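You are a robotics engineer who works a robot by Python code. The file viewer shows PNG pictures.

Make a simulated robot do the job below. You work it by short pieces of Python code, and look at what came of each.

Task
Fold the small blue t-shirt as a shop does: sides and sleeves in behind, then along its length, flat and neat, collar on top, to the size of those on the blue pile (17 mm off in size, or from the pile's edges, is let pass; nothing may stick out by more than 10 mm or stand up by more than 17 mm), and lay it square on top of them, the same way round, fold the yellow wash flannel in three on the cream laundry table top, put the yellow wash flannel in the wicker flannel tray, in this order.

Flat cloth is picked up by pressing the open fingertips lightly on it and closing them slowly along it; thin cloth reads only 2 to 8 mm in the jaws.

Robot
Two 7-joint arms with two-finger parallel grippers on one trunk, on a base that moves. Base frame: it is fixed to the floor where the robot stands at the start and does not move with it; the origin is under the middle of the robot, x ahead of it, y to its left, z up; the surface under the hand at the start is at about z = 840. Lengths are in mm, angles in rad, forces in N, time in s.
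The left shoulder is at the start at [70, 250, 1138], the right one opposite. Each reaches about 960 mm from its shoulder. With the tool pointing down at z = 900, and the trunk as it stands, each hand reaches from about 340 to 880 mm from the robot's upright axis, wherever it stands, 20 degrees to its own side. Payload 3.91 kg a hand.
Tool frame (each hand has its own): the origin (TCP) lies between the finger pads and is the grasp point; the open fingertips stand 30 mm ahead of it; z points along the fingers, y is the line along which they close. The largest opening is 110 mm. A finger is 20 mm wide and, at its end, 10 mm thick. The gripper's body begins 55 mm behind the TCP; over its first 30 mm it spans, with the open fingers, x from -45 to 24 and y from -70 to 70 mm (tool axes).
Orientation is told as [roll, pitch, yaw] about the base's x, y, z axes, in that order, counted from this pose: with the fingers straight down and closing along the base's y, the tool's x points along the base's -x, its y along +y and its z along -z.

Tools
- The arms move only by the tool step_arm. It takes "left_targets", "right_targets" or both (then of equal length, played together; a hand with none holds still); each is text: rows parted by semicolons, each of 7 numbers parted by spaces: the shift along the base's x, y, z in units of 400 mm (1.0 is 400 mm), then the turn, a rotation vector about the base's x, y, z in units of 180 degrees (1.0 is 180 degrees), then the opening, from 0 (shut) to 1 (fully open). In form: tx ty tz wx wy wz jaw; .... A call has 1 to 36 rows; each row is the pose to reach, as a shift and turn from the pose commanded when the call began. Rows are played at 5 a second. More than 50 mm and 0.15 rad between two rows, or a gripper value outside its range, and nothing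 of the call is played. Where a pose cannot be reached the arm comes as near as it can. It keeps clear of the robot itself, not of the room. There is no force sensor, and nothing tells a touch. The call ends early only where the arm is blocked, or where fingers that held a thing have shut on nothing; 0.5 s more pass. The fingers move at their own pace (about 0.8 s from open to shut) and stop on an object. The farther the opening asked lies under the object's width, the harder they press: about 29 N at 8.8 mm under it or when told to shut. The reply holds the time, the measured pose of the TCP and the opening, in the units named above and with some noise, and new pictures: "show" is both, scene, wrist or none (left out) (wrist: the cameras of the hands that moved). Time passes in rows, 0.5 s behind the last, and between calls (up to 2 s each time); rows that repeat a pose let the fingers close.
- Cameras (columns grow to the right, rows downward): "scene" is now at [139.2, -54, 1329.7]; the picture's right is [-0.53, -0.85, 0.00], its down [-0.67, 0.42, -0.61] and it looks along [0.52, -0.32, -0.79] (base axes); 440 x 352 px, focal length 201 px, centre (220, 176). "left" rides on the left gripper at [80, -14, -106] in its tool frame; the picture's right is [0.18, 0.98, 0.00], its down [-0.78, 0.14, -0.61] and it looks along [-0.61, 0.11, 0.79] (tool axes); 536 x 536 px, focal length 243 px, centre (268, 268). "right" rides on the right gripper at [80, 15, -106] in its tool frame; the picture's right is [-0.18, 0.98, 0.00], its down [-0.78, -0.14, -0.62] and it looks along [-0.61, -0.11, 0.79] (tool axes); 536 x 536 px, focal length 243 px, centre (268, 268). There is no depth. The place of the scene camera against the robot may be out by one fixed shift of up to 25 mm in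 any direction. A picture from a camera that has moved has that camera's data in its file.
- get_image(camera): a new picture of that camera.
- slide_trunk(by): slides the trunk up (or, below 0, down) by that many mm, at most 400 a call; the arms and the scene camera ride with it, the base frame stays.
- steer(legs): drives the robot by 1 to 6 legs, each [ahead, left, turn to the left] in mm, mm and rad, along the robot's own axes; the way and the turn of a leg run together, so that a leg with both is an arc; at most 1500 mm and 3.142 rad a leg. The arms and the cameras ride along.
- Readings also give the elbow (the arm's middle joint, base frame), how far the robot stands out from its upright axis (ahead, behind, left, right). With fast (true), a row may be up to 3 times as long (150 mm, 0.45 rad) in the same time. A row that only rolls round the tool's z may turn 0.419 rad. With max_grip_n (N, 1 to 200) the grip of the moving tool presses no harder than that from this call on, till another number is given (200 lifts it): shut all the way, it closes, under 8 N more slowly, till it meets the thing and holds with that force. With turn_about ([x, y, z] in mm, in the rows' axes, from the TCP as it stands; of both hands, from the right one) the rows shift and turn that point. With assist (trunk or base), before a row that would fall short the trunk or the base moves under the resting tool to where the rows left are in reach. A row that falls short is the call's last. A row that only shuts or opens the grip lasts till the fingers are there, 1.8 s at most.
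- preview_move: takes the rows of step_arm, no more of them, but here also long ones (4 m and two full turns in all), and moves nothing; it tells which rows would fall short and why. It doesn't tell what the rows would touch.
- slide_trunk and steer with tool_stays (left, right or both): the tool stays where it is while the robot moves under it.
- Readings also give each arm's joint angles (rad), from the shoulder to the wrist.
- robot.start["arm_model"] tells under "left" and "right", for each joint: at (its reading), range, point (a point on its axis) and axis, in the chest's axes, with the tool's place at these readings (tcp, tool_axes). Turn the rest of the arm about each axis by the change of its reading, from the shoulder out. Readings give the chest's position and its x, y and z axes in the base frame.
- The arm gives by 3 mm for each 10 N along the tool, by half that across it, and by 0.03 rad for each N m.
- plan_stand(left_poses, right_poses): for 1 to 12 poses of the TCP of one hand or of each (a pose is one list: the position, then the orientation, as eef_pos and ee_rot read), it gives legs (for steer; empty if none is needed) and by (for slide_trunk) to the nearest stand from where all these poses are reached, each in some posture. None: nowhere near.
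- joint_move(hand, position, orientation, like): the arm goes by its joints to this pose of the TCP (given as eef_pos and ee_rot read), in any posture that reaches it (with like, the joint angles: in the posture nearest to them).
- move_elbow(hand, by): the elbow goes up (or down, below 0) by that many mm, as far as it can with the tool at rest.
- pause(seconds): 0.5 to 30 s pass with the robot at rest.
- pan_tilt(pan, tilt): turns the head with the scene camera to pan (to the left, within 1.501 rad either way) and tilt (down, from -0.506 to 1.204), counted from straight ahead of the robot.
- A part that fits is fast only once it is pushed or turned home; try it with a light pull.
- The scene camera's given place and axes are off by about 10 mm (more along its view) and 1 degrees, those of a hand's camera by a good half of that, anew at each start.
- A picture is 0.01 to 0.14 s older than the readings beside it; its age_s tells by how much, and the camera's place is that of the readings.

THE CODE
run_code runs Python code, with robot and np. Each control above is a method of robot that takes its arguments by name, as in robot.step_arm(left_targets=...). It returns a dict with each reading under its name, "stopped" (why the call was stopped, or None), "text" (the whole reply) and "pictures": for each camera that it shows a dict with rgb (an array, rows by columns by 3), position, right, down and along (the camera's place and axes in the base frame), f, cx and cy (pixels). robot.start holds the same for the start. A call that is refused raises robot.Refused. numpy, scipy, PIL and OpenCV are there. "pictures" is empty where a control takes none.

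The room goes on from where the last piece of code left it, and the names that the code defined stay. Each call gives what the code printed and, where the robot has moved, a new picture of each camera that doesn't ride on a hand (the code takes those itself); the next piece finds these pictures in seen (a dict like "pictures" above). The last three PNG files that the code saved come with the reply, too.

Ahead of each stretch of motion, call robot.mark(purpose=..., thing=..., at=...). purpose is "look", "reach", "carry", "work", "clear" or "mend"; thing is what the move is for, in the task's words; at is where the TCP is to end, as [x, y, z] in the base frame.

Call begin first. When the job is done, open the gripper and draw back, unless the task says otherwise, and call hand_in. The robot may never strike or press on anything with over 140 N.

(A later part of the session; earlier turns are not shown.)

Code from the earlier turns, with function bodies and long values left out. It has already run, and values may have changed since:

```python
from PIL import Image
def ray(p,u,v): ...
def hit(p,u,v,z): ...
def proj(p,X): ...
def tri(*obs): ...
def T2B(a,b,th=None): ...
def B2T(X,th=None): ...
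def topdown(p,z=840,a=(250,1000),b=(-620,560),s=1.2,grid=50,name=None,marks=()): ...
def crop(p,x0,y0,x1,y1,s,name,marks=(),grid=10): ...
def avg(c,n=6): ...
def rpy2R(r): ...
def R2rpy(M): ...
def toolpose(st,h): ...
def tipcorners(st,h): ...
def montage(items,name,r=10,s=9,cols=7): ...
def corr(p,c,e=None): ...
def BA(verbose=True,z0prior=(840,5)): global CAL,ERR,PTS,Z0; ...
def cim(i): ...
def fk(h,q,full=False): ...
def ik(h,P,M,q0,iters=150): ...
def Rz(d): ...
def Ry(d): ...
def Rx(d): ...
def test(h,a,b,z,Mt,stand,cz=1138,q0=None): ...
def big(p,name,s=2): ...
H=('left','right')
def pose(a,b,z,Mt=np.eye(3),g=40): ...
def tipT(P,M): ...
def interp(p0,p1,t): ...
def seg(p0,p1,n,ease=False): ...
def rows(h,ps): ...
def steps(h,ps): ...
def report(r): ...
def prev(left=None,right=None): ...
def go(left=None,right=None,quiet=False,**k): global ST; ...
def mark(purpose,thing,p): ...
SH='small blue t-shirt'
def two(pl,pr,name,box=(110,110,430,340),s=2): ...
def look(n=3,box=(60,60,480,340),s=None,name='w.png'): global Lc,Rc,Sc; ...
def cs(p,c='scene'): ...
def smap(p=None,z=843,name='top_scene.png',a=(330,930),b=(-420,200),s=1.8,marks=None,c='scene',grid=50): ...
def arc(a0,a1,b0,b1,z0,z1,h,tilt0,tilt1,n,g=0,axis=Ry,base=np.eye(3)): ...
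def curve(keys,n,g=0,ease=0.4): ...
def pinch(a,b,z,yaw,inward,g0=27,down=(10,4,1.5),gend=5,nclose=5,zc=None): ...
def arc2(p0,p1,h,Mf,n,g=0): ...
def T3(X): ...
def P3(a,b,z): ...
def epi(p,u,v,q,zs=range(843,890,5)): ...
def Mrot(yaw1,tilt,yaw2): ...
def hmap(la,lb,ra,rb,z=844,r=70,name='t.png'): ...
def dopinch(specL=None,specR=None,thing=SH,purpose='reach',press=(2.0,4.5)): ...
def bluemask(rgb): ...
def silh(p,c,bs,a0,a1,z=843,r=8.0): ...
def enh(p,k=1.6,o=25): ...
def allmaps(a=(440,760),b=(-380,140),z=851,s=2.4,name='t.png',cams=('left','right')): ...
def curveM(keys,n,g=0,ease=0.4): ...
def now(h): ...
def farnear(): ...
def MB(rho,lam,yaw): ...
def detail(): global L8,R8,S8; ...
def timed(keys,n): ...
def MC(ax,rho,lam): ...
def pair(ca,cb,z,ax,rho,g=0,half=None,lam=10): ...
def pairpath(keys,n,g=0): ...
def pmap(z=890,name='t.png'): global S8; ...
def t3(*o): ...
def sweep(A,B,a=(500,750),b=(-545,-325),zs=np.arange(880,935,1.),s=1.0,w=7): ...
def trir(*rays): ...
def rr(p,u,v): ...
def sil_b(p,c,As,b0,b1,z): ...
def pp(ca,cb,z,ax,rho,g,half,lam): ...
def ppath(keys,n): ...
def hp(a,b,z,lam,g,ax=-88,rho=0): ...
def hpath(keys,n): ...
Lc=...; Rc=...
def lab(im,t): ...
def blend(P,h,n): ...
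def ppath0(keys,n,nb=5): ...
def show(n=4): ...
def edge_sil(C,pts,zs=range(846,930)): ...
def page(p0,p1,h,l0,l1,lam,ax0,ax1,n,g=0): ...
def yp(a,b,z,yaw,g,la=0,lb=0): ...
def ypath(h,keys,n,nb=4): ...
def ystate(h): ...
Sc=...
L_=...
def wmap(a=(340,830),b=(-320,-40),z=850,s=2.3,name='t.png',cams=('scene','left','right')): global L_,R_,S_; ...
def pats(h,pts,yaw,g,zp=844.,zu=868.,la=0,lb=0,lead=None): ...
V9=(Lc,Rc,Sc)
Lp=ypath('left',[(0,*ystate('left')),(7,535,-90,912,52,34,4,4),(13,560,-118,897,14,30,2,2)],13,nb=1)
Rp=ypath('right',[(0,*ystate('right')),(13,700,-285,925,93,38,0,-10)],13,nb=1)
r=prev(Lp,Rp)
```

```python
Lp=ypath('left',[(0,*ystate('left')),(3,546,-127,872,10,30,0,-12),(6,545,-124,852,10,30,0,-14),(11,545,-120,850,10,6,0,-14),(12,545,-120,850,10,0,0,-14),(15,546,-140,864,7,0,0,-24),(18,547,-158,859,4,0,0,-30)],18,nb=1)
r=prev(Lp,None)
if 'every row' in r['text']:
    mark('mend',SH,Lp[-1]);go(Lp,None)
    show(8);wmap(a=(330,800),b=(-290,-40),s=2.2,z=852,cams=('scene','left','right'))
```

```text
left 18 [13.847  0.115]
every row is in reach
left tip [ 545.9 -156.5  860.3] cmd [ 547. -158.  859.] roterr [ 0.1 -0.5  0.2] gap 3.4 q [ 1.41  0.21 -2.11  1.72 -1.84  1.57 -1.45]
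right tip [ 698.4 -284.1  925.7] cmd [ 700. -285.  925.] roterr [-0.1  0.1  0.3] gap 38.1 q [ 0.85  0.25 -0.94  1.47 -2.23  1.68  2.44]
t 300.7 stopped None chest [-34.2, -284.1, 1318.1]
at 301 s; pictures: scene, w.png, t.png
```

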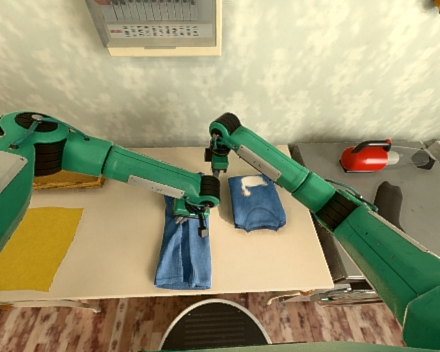

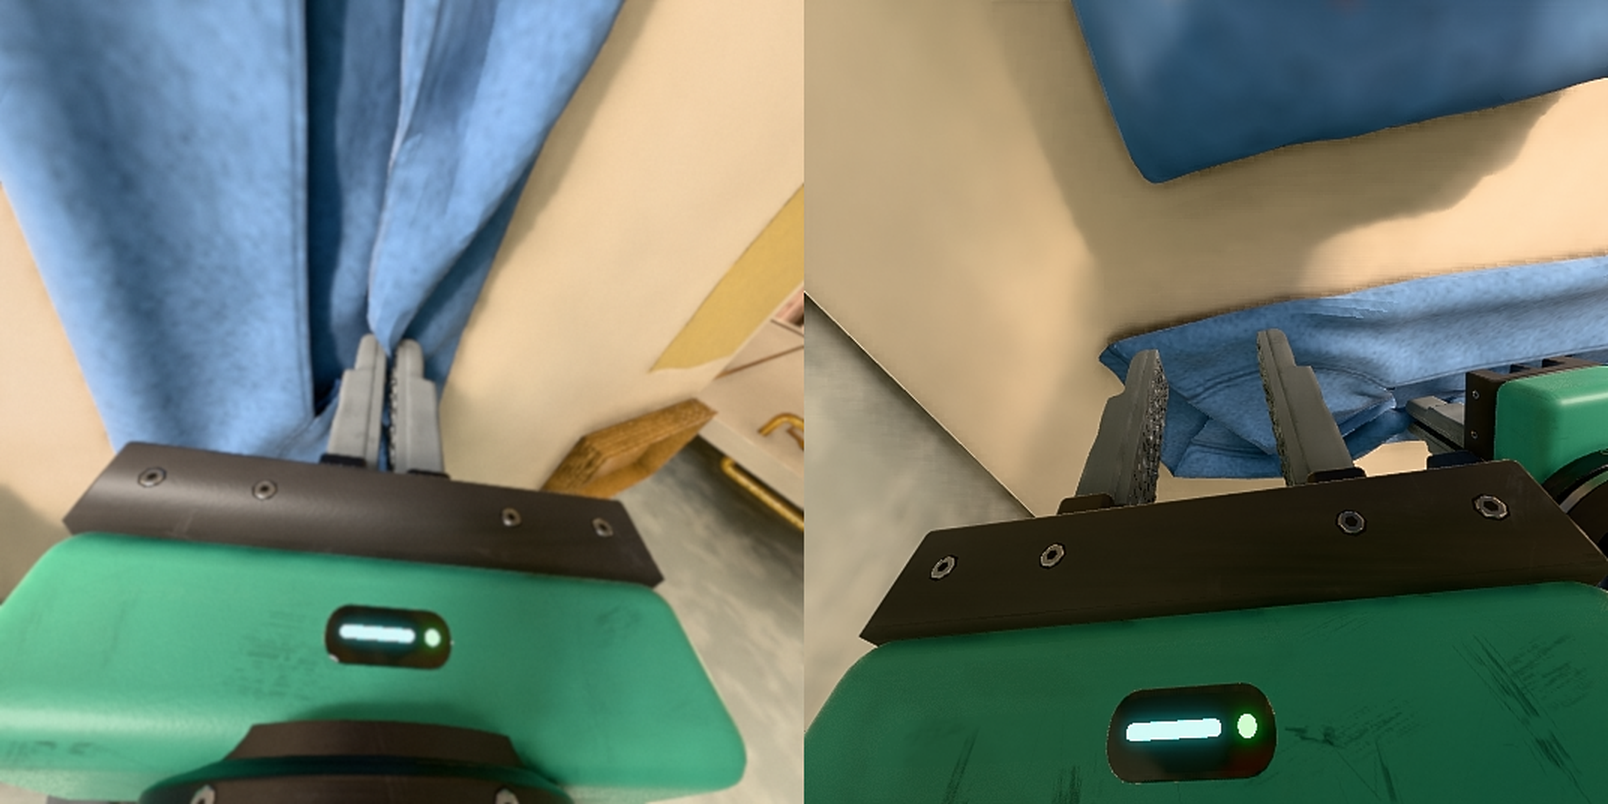

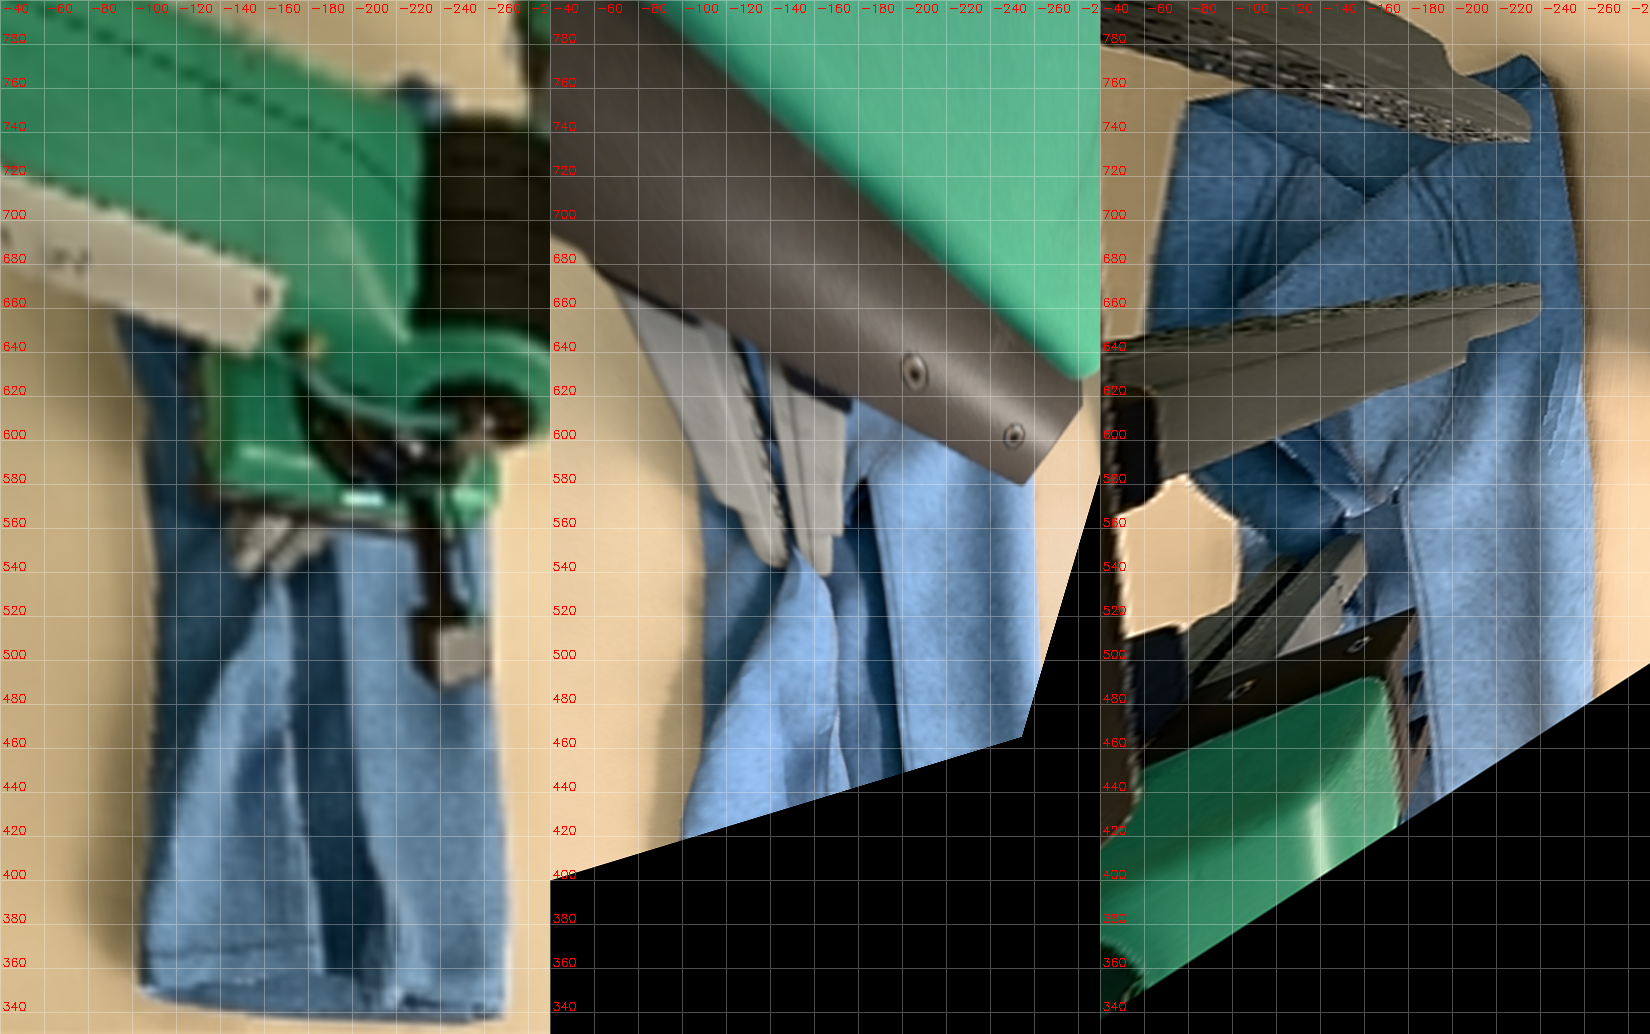

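```python
Lp=ypath('left',[(0,*ystate('left')),(4,547,-137,851,4,0,0,-30),(5,547,-137,851,4,13,0,-30),(6,547,-139,852,4,16,0,-30),(9,549,-152,878,9,18,0,-24),(15,590,-115,908,50,30,0,-2),(22,640,-80,915,91,38,0,10)],22,nb=1)
r=prev(Lp,None)
if 'every row' in r['text']:
    mark('mend',SH,Lp[-1]);go(Lp,None)
    show(8);wmap(a=(330,800),b=(-290,-40),s=2.2,z=852,cams=('scene','left','right'))
```

```text
left 22 [14.441  0.15 ]
every row is in reach
left tip [638.5 -78.8 915.6] cmd [640. -80. 915.] roterr [0.2 0.2 0.3] gap 38.9 q [ 1.34  0.77 -1.75  1.77 -1.71  1.13 -0.56]
right tip [ 698.4 -283.4  925.7] cmd [ 700. -285.  925.] roterr [-0.2  0.1  0.3] gap 38.1 q [ 0.85  0.25 -0.94  1.47 -2.23  1.68  2.44]
t 306.6 stopped None chest [-33.8, -283.2, 1317.9]
at 307 s; pictures: scene, w.png, t.png
```

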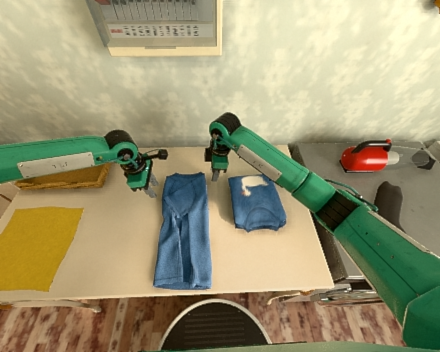

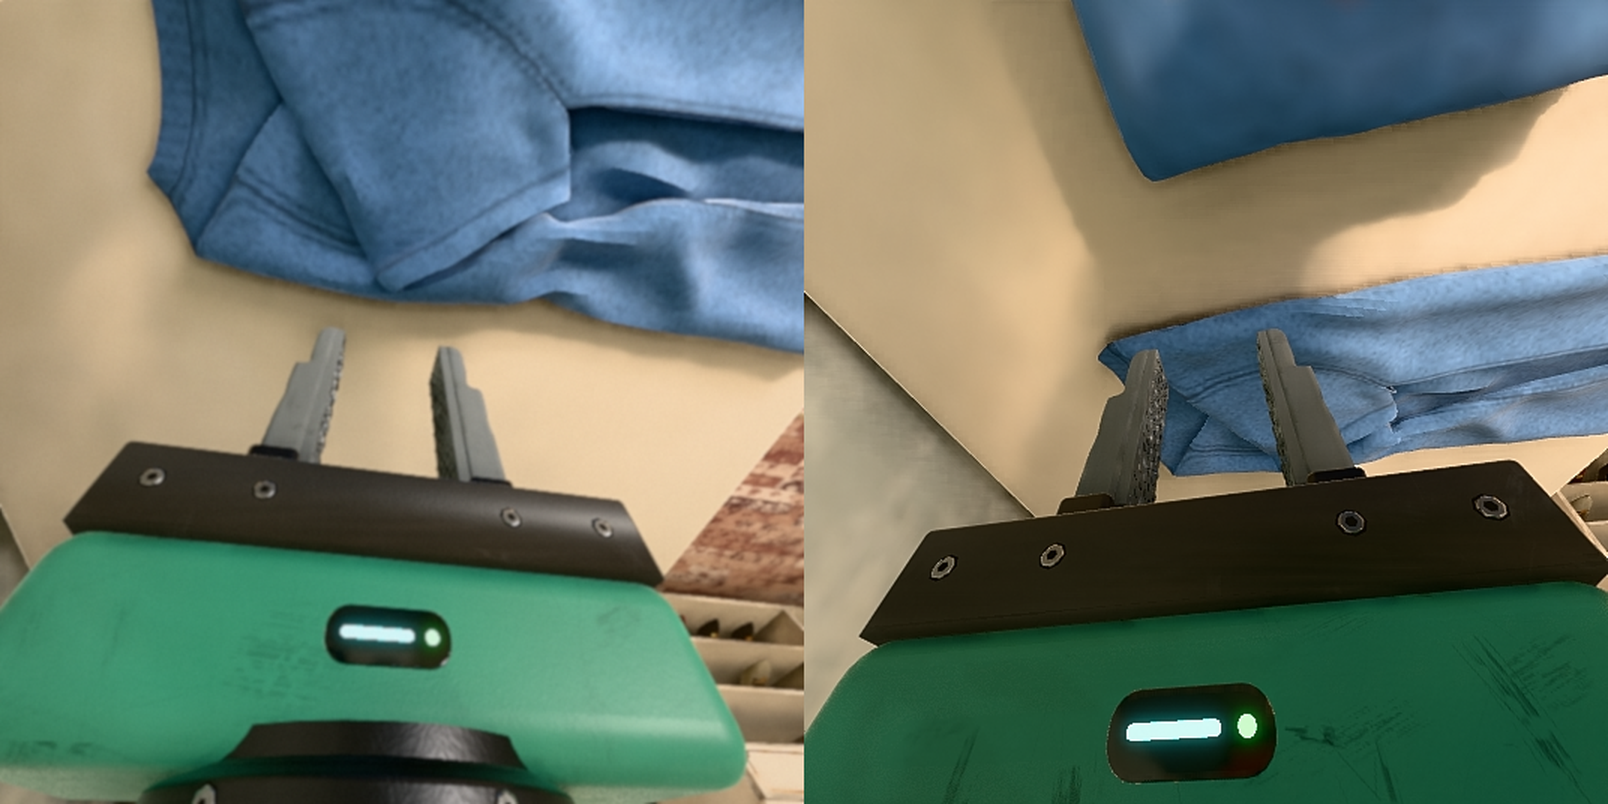

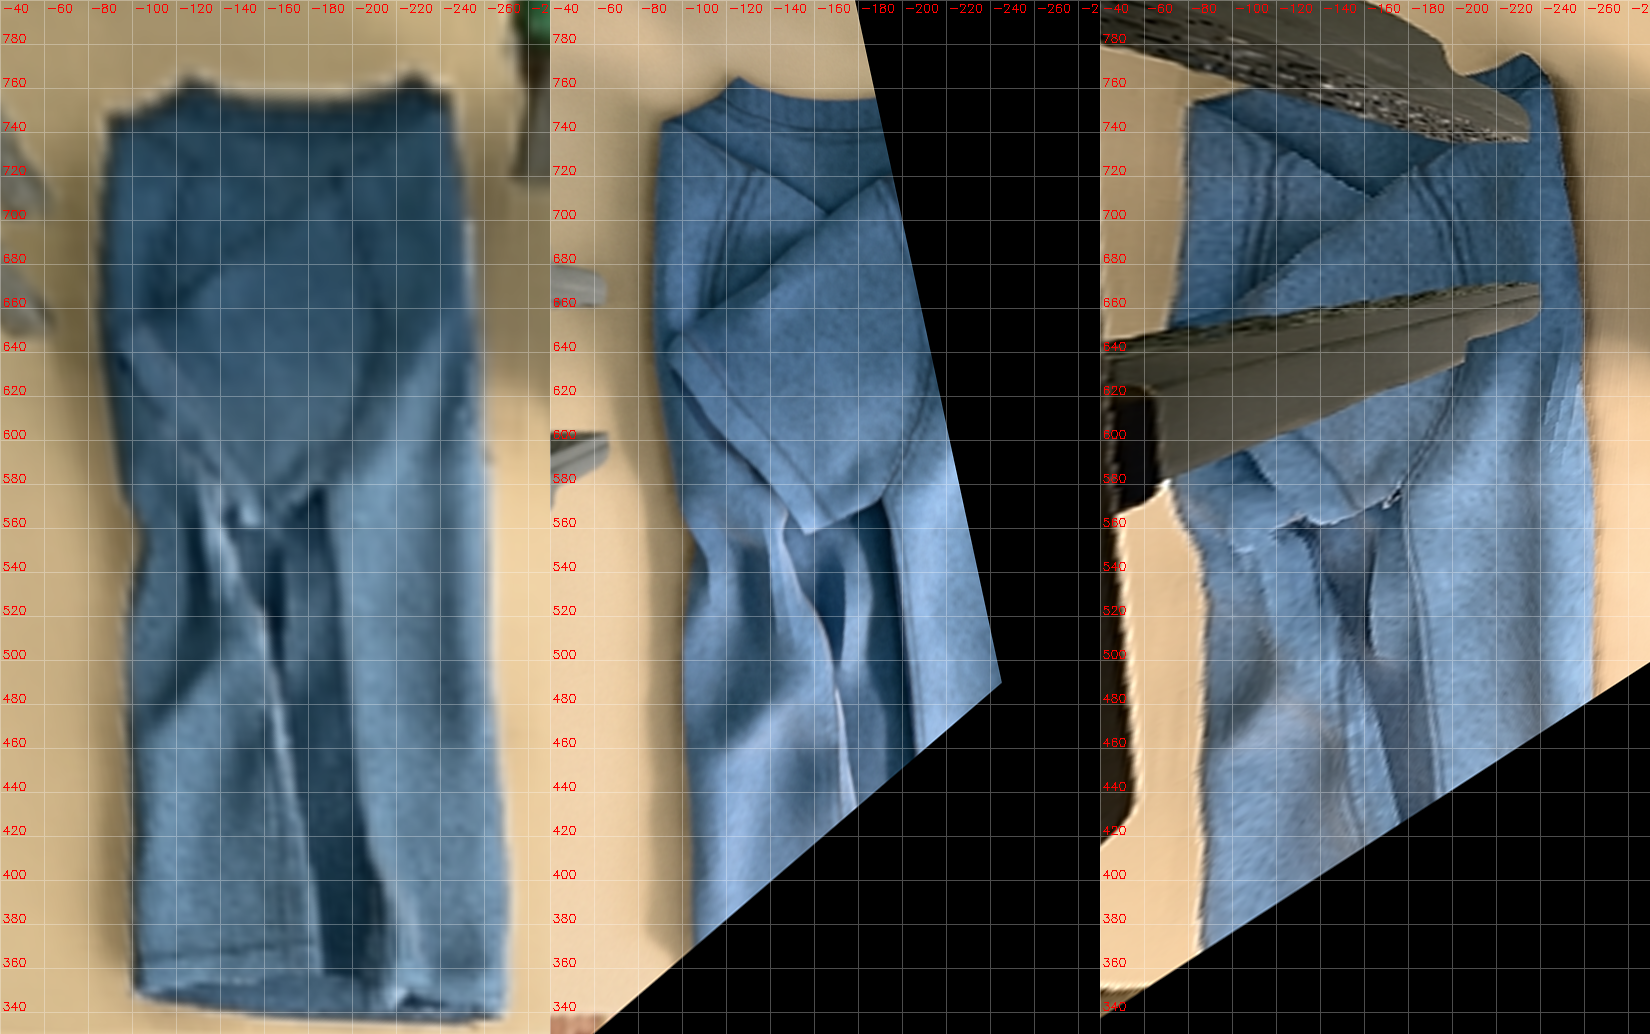

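```python
Lp=ypath('left',[(0,*ystate('left')),(5,712,-120,875,91,38,0,17),(8,714,-122,852,91,38,0,18),(9,714,-122,847.5,91,38,0,18)],9,nb=1)
Rp=ypath('right',[(0,*ystate('right')),(5,707,-226,877,93,38,0,-13),(8,708,-222,853,93,38,0,-13),(9,708,-222,848,93,38,0,-13)],9,nb=1)
r=prev(Lp,Rp)
if 'every row' in r['text']:
    mark('mend',SH,Lp[-1]);go(Lp,Rp)
    show(6)
```

```text
left 9 [25.992  0.034]
right 9 [20.095  0.016]
every row is in reach
left tip [ 712.7 -121.2  851. ] cmd [ 714.  -122.   847.5] roterr [0.3 0.4 0. ] gap 37.9 q [ 1.22  0.59 -1.7   1.38 -1.57  0.99 -0.82]
right tip [ 706.4 -220.1  851.2] cmd [ 708. -222.  848.] roterr [ 0.2 -0.2  0.1] gap 38.1 q [ 0.81  0.11 -0.99  1.24 -2.29  1.48  2.38]
t 309.0 stopped None chest [-35.1, -282.8, 1318.2]
at 309 s; pictures: scene, w.png
```

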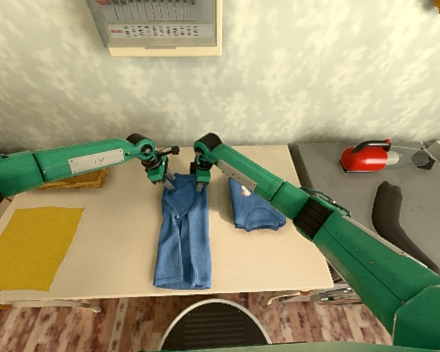

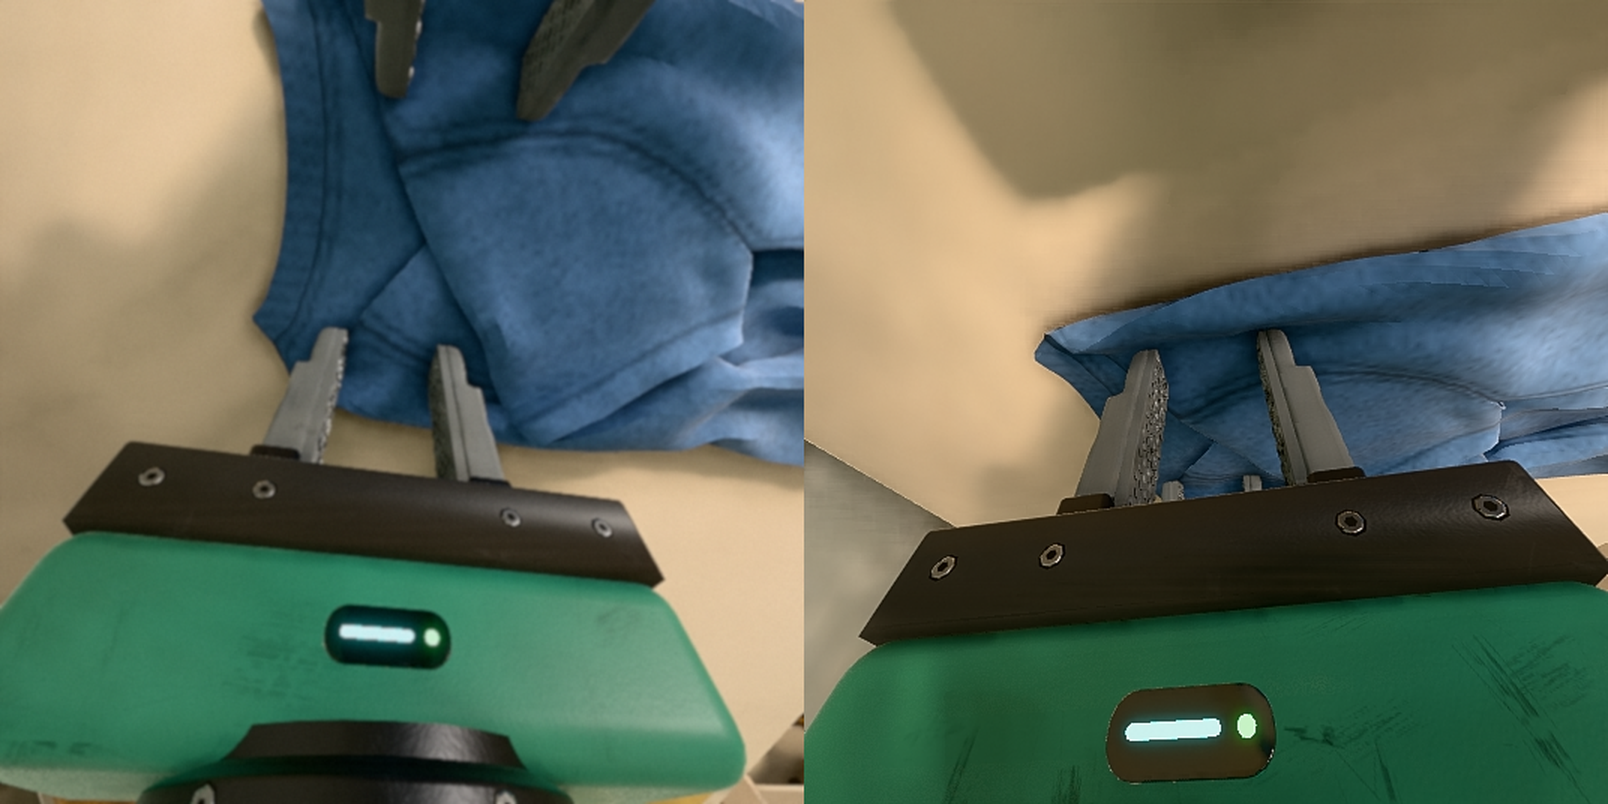

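```python
Lp=ypath('left',[(0,*ystate('left')),(6,754,-122,847.5,91,38,0,18),(7,754,-122,846.5,91,38,0,18),(13,754,-122,846.5,91,38,0,18)],13,nb=1)
Rp=ypath('right',[(0,*ystate('right')),(6,748,-222,848,93,38,0,-13),(7,748,-223,848.8,93,38,0,-13),(13,750,-247,848,89,38,0,-9)],13,nb=1)
r=prev(Lp,Rp)
if 'every row' in r['text']:
    mark('mend',SH,Rp[-1]);go(Lp,Rp)
    show(8);wmap(a=(350,830),b=(-300,-50),s=2.2,z=850,cams=('scene','left','right'))
```

```text
left 13 [11.561  0.   ]
right 13 [11.561  0.026]
every row is in reach
left tip [ 752.1 -121.9  851.3] cmd [ 754.  -122.   846.5] roterr [ 0.1  0.3 -0. ] gap 37.9 q [ 1.22  0.51 -1.66  1.22 -1.51  1.03 -0.93]
right tip [ 747.8 -244.1  850.6] cmd [ 750. -247.  848.] roterr [ 0.4 -0.   0.1] gap 38.1 q [ 0.88  0.08 -0.99  1.08 -2.29  1.49  2.37]
t 312.0 stopped None chest [-35.1, -282.6, 1318.0]
at 312 s; pictures: scene, w.png, t.png
```

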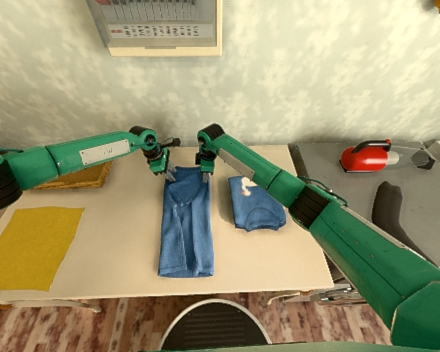

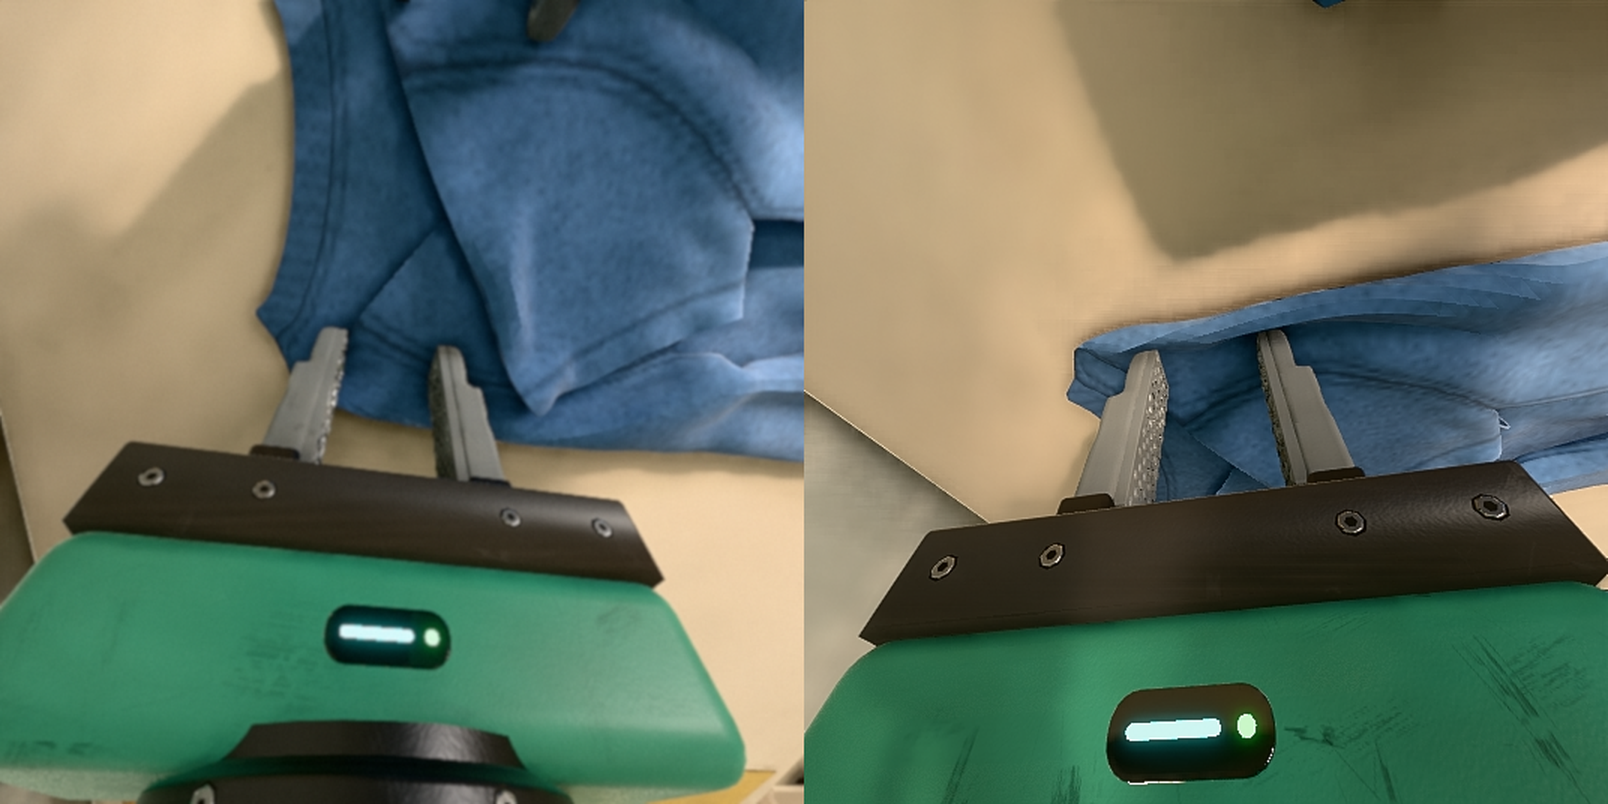

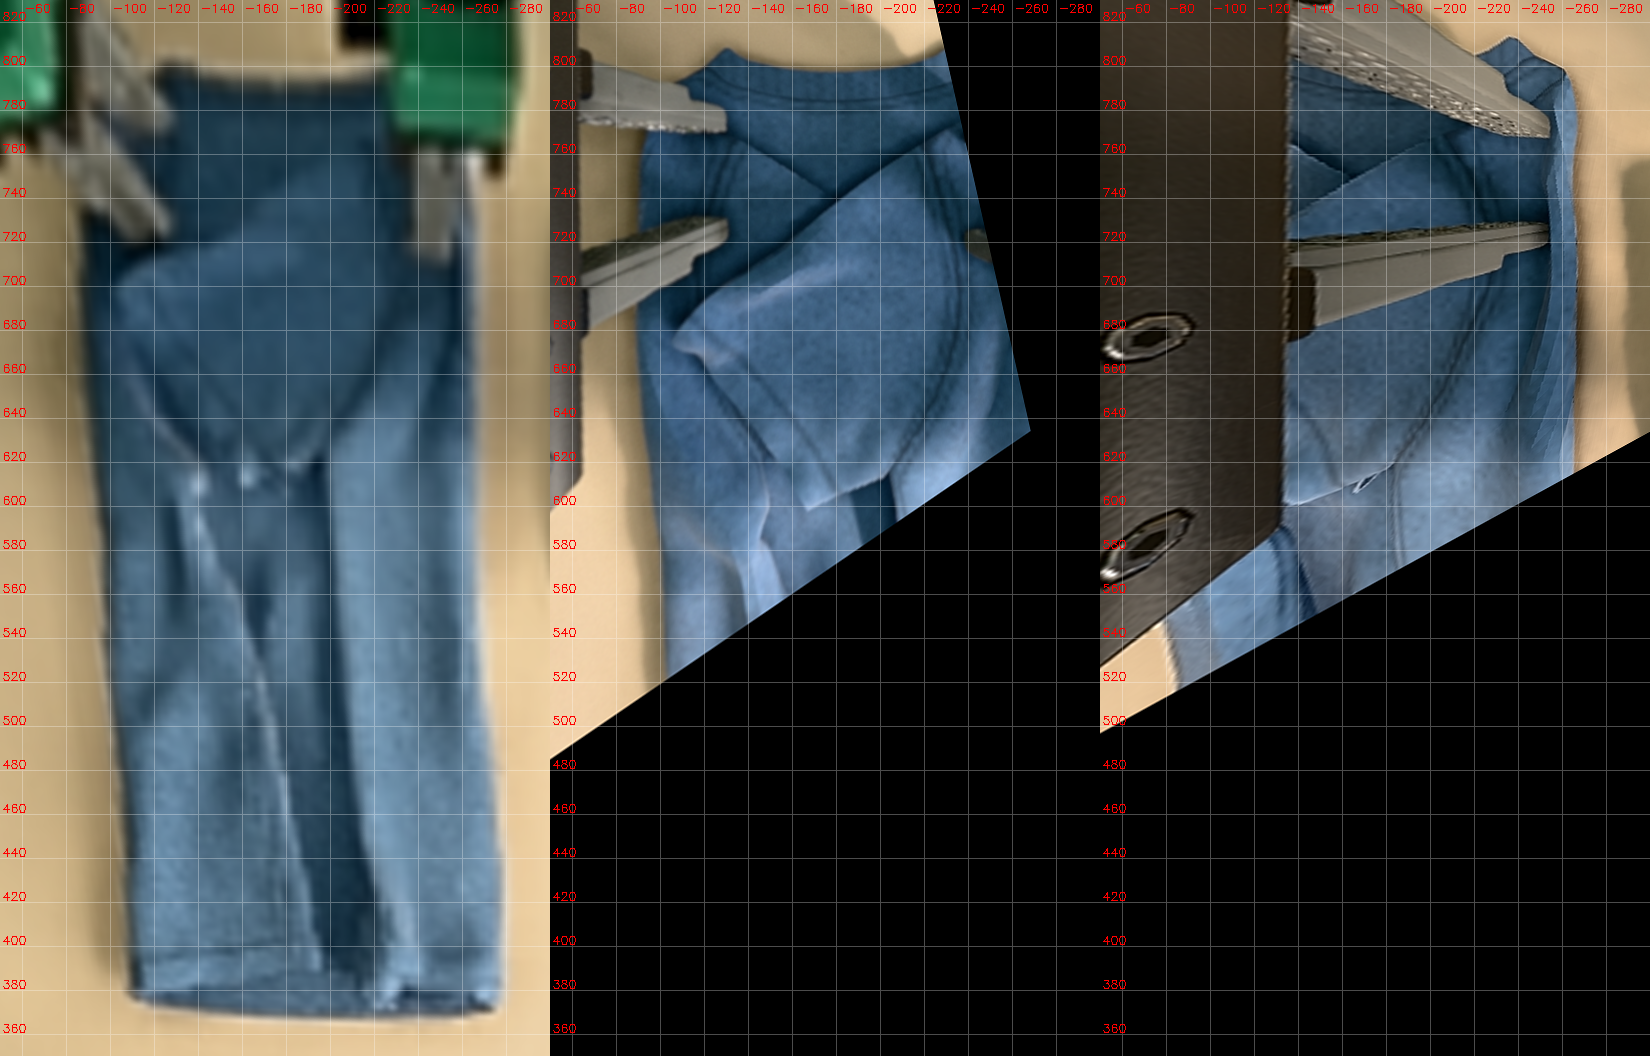

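```python
PL=[(754,-93),(658,-93),(562,-101),(466,-108),(402,-112)];PRt=[(754,-260),(658,-261),(562,-263),(466,-271),(402,-273)]
Lp=ypath('left',[(0,*ystate('left')),(2,754,-118,868,91,38,0,14),(4,754,-95,866,92,38,0,5)],4,nb=1)+pats('left',PL,92,38,zp=844.5,zu=869,lb=4)
Rp=ypath('right',[(0,*ystate('right')),(2,751,-248,868,90,38,0,-7),(4,754,-259,866,92,38,0,-4)],4,nb=1)+pats('right',PRt,92,38,zp=844.5,zu=869,lb=-4)
Lp+=ypath('left',[(0,402,-112,844.5,92,38,0,4),(2,400,-113,870,92,38,0,5),(5,384,-122,895,92,34,0,8)],5,nb=1e-9)
Rp+=ypath('right',[(0,402,-273,844.5,92,38,0,-4),(2,400,-272,870,92,38,0,-5),(5,384,-262,895,92,34,0,-8)],5,nb=1e-9)
print(len(Lp),len(Rp))
k=22
r=prev(Lp[:k],Rp[:k])
if 'every row' in r['text']:
    mark('mend',SH,Rp[-6]);go(Lp[:k],Rp[:k])
    r=prev(Lp[k:],Rp[k:])
    if 'every row' in r['text']:
        go(Lp[k:],Rp[k:])
        show(8);wmap(a=(330,830),b=(-300,-50),s=2.2,z=848,cams=('scene','left','right'))
```

```text
43 43
left 22 [25.689  0.092]
right 22 [25.606  0.034]
every row is in reach
left tip [560.1 -99.8 846.5] cmd [ 562.  -101.   845.5] roterr [0.2 0.  0.1] gap 37.9 q [ 1.27  0.72 -1.9   1.89 -1.96  1.1  -0.26]
right tip [ 560.7 -261.7  848.3] cmd [ 562.  -263.   845.5] roterr [ 0.  -0.1  0.1] gap 37.9 q [ 0.64  0.27 -1.1   1.73 -2.42  1.7   2.69]
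t 317.5 stopped None chest [-35.0, -282.8, 1318.3]
left 21 [25.668  0.021]
right 21 [25.689  0.021]
every row is in reach
left tip [ 382.5 -120.7  895.8] cmd [ 384. -122.  895.] roterr [-0.   0.2  0.1] gap 34.9 q [ 1.19  0.83 -1.94  2.4  -2.26  1.22  0.15]
right tip [ 382.5 -260.5  896.1] cmd [ 384. -262.  895.] roterr [ 0.1 -0.2  0.1] gap 35.1 q [ 0.43  0.33 -1.2   2.22 -2.55  1.87  2.99]
t 322.4 stopped None chest [-35.4, -282.3, 1319.0]
at 322 s; pictures: scene, w.png, t.png
```

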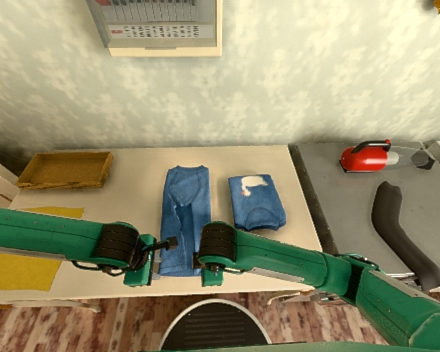

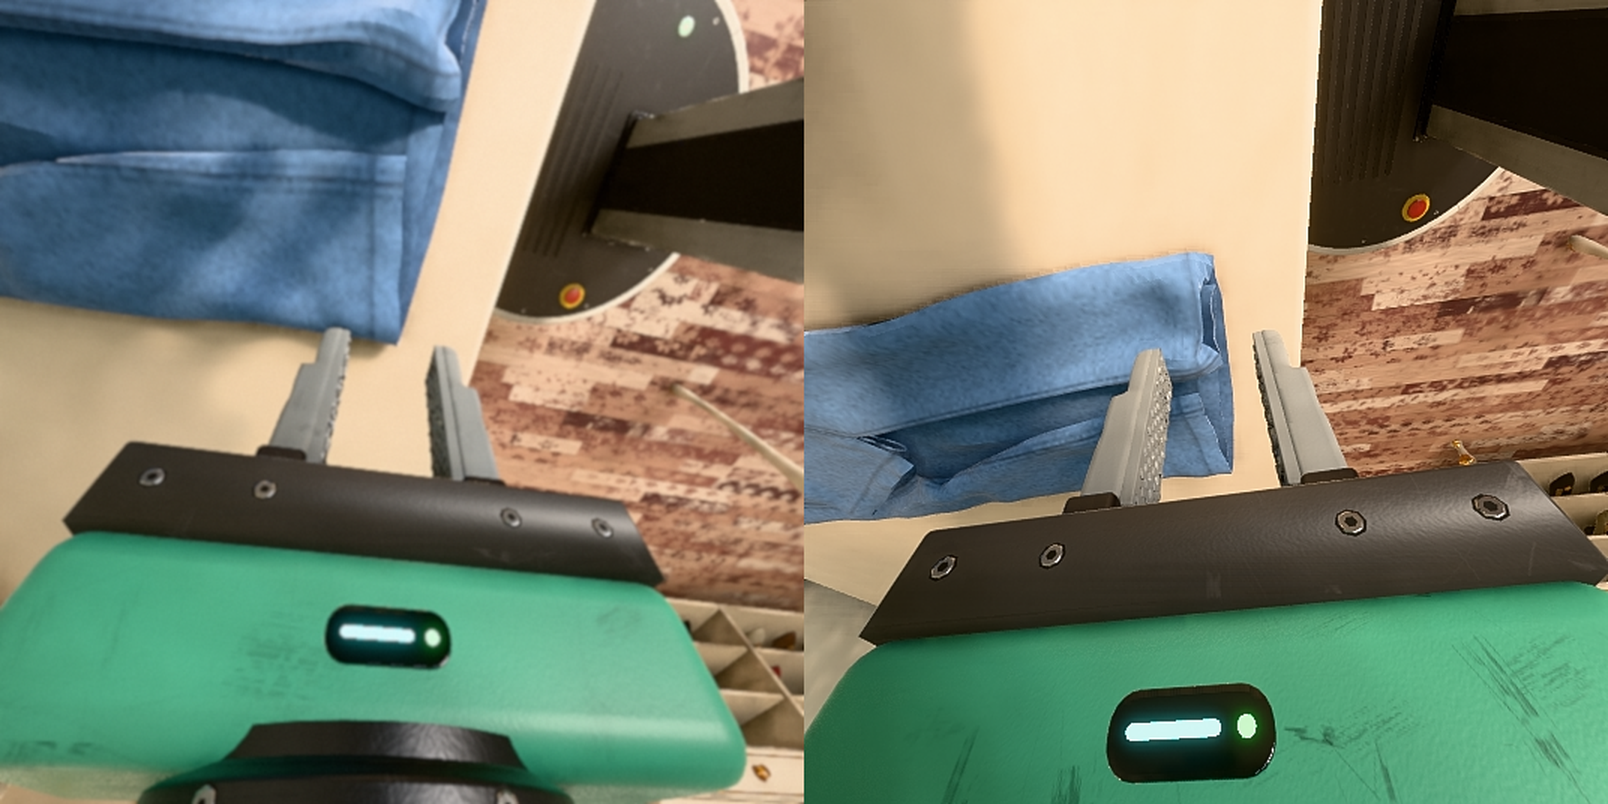

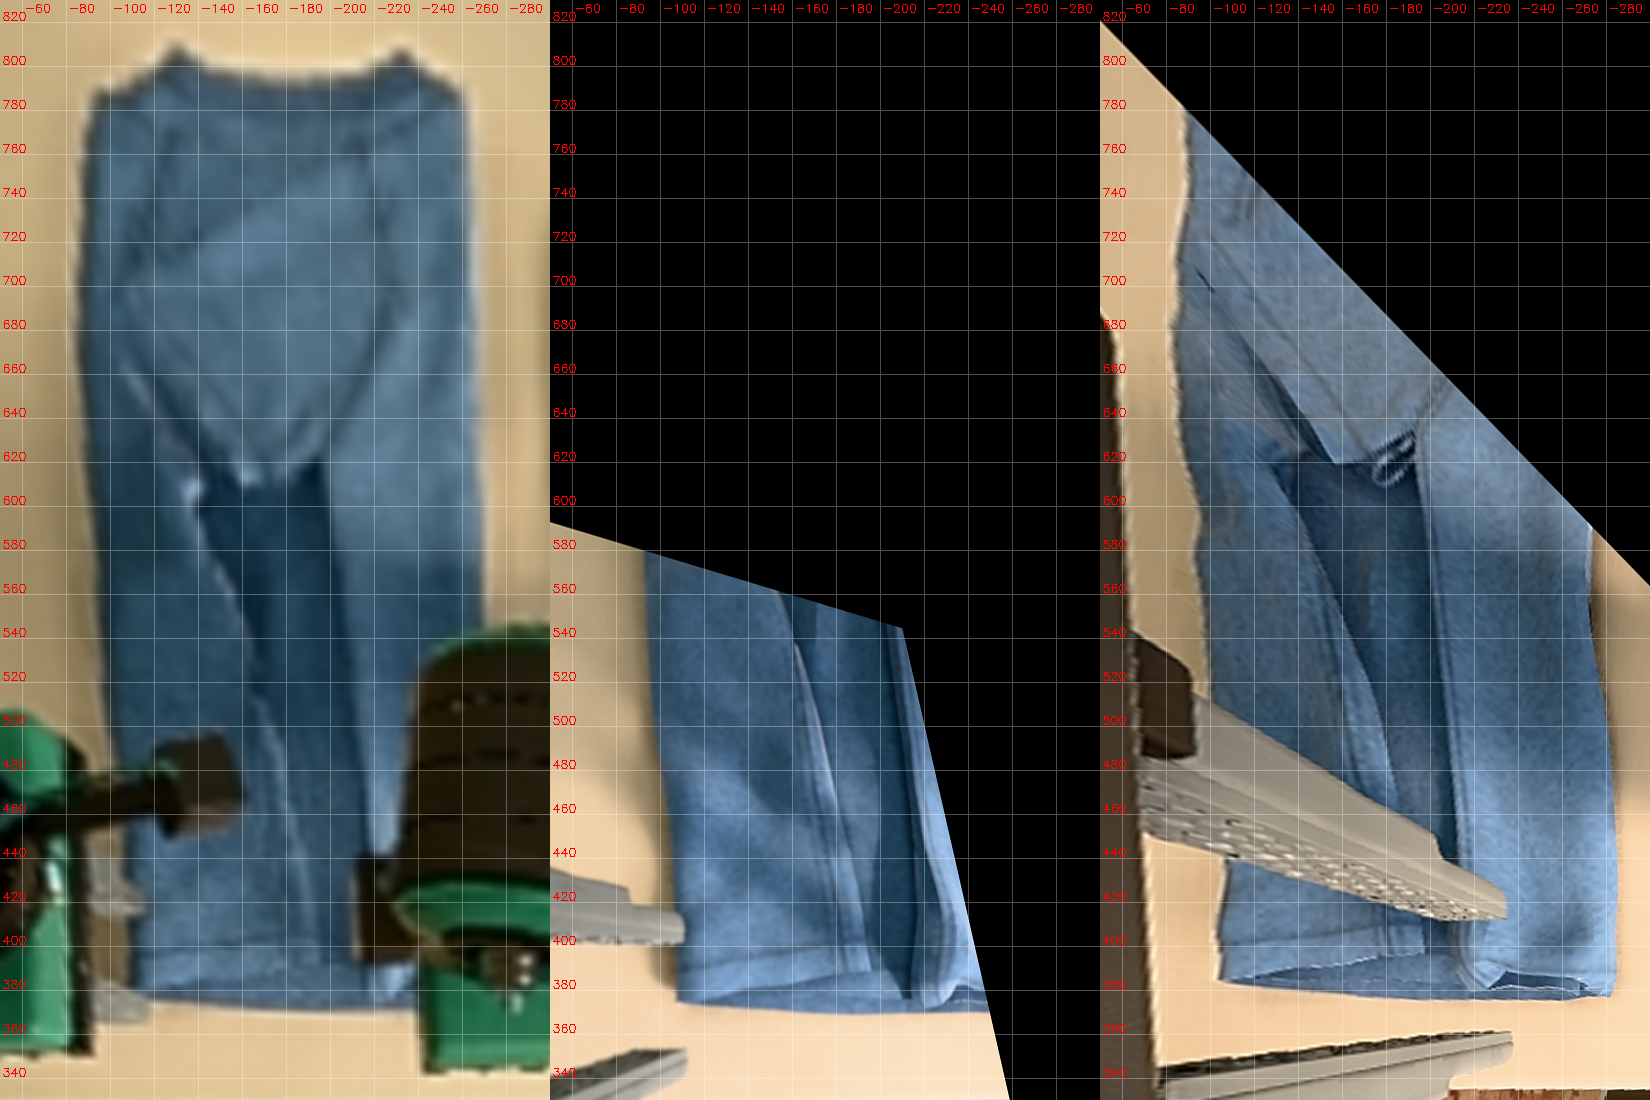

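```python
ML=Ry(-5)@Rx(-6)@Rz(91);MR=Ry(-5)@Rx(6)@Rz(91)
Lp=ypath('left',[(0,*ystate('left')),(3,383,-121.5,866,91,30,-4,6)],3,nb=1)
Rp=ypath('right',[(0,*ystate('right')),(3,383,-268,866,91,30,-4,-6)],3,nb=1)
Lp+=pinch(383,-121.5,844,ML,1,g0=30)[:4];Rp+=pinch(383,-268,844,MR,1,g0=30)[:4]
r=prev(Lp,Rp)
if 'every row' in r['text']:
    mark('mend',SH,Rp[-1]);r=go(Lp,Rp)
    zs={}
    for h in H:
        d=tipT(*toolpose(r,h))[2]-844;zs[h]=844-(3.2-d+0.5 if d<2 else 0)+(d-3.2 if d>4.5 else 0)
    print(zs)
    go(pinch(383,-121.5,zs['left'],ML,1,g0=30)[3:],pinch(383,-268,zs['right'],MR,1,g0=30)[3:])
    show(6)
```

```text
left 7 [12.052  0.027]
right 7 [12.052  0.026]
every row is in reach
left tip [ 381.5 -120.7  845.9] cmd [ 383.  -121.5  844. ] roterr [0.2 0.1 0.4] gap 28.9 q [ 1.09  0.78 -2.01  2.34 -2.49  1.22  0.21]
right tip [ 381.2 -266.2  845.9] cmd [ 383. -268.  844.] roterr [ 0.  0. -0.] gap 29.2 q [ 0.4   0.37 -1.3   2.16 -2.71  1.76  2.99]
t 324.0 stopped None chest [-36.1, -282.5, 1318.6]
{'left': np.float64(842.1642115395015), 'right': np.float64(842.1771016724205)}
left tip [ 392.7 -120.5  845.8] cmd [ 395.5 -121.3  842.2] roterr [-0.   0.1  0.2] gap 5.8 q [ 1.11  0.78 -2.    2.31 -2.46  1.2   0.18]
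right tip [ 393.  -266.4  845.6] cmd [ 395.5 -267.8  842.2] roterr [ 0.3 -0.1  0. ] gap 5.8 q [ 0.41  0.37 -1.28  2.14 -2.7   1.74  2.97]
t 330.4 stopped None chest [-37.0, -281.9, 1318.4]
at 330 s; pictures: scene, w.png
```

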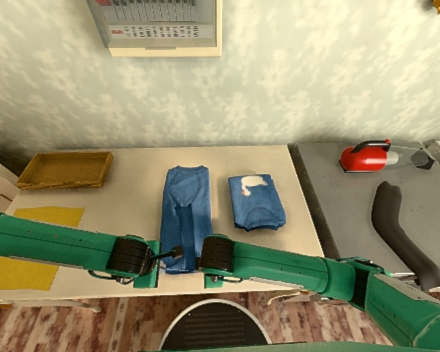

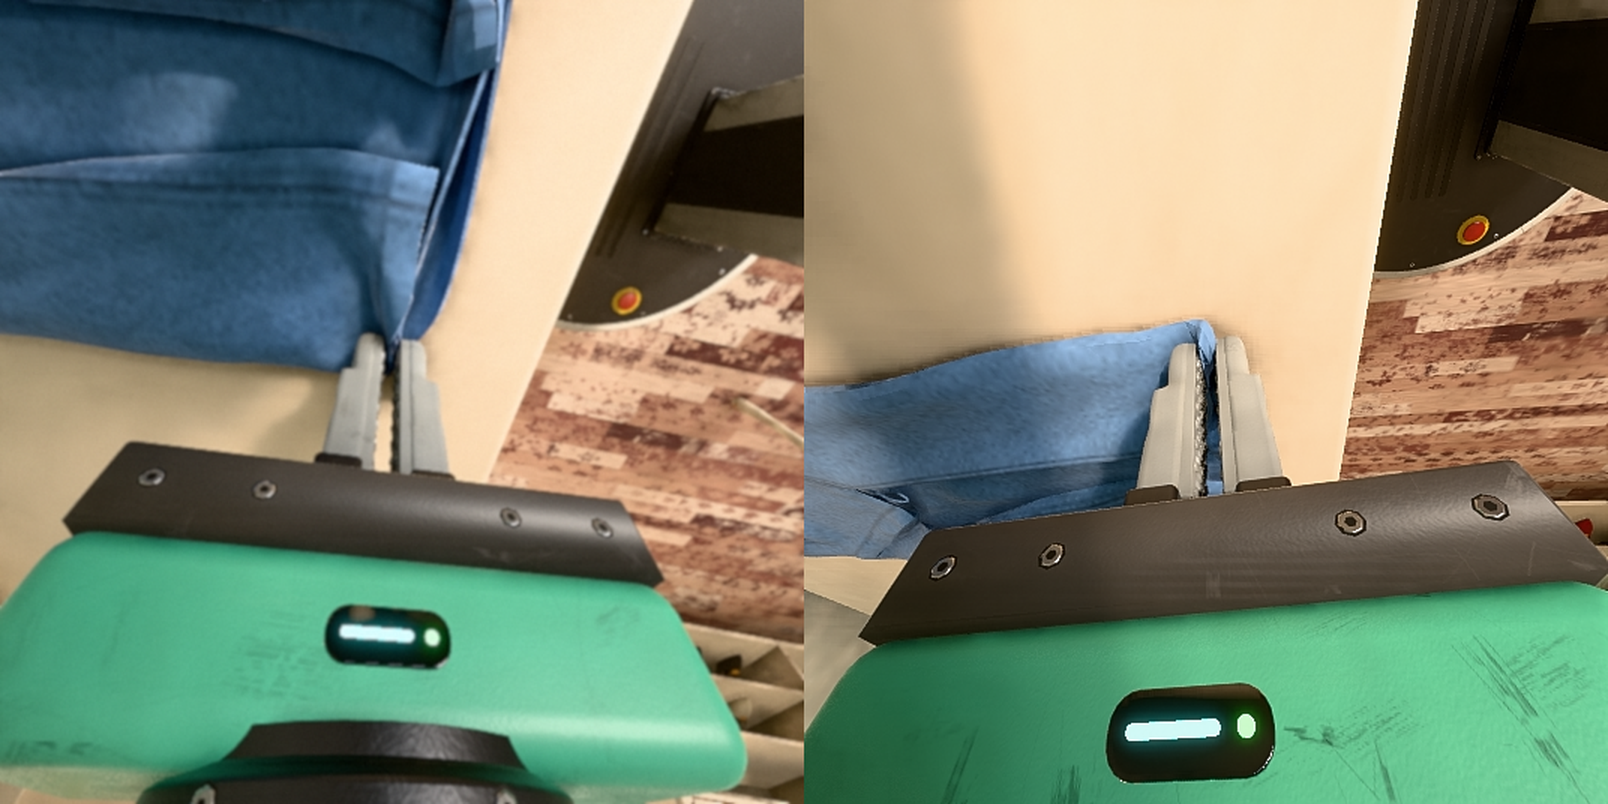

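```python
def page2(p0,p1,h,la,lb,yaw,n,g=0):
    out=[];p0=np.array(p0,float);p1=np.array(p1,float)
    for i in range(0,n+1):
        s=i/n;s=0.6*s+0.4*(1-np.cos(np.pi*s))/2;t=np.pi*s;u=(1-np.cos(t))/2
        xy=p0[:2]+(p1[:2]-p0[:2])*u
        out.append(yp(xy[0],xy[1],p0[2]+(p1[2]-p0[2])*s+h*np.sin(t),yaw,g,np.interp(s,*la),lb))
    return out
la=([0,0.25,1],[-5,2,10])
Lp=blend(page2((395.5,-121.3,842.2),(752,-104,868),140,la,6,91,24),'left',2)
Rp=blend(page2((395.5,-267.8,842.2),(754,-250.5,868),140,la,-6,91,24),'right',2)
r=prev(Lp,Rp)
if 'every row' in r['text']:
    mark('work',SH,Rp[-1]);go(Lp,Rp)
    show(8);wmap(a=(540,840),b=(-300,-50),s=2.4,z=855,cams=('scene','left','right'))
```

```text
left 24 [28.978  0.021]
right 24 [29.137  0.021]
every row is in reach
left tip [ 750.6 -102.3  868.5] cmd [ 752. -104.  868.] roterr [ 0.2 -0.1  0.2] gap 2.1 q [ 1.3   0.42 -1.72  1.1  -1.49  1.3  -0.9 ]
right tip [ 752.4 -248.9  868.4] cmd [ 754.  -250.5  868. ] roterr [ 0.1 -0.3  0.1] gap 3.9 q [ 1.03  0.04 -1.12  0.88 -2.05  1.56  2.31]
t 335.7 stopped None chest [-33.2, -283.5, 1317.8]
at 336 s; pictures: scene, w.png, t.png
```

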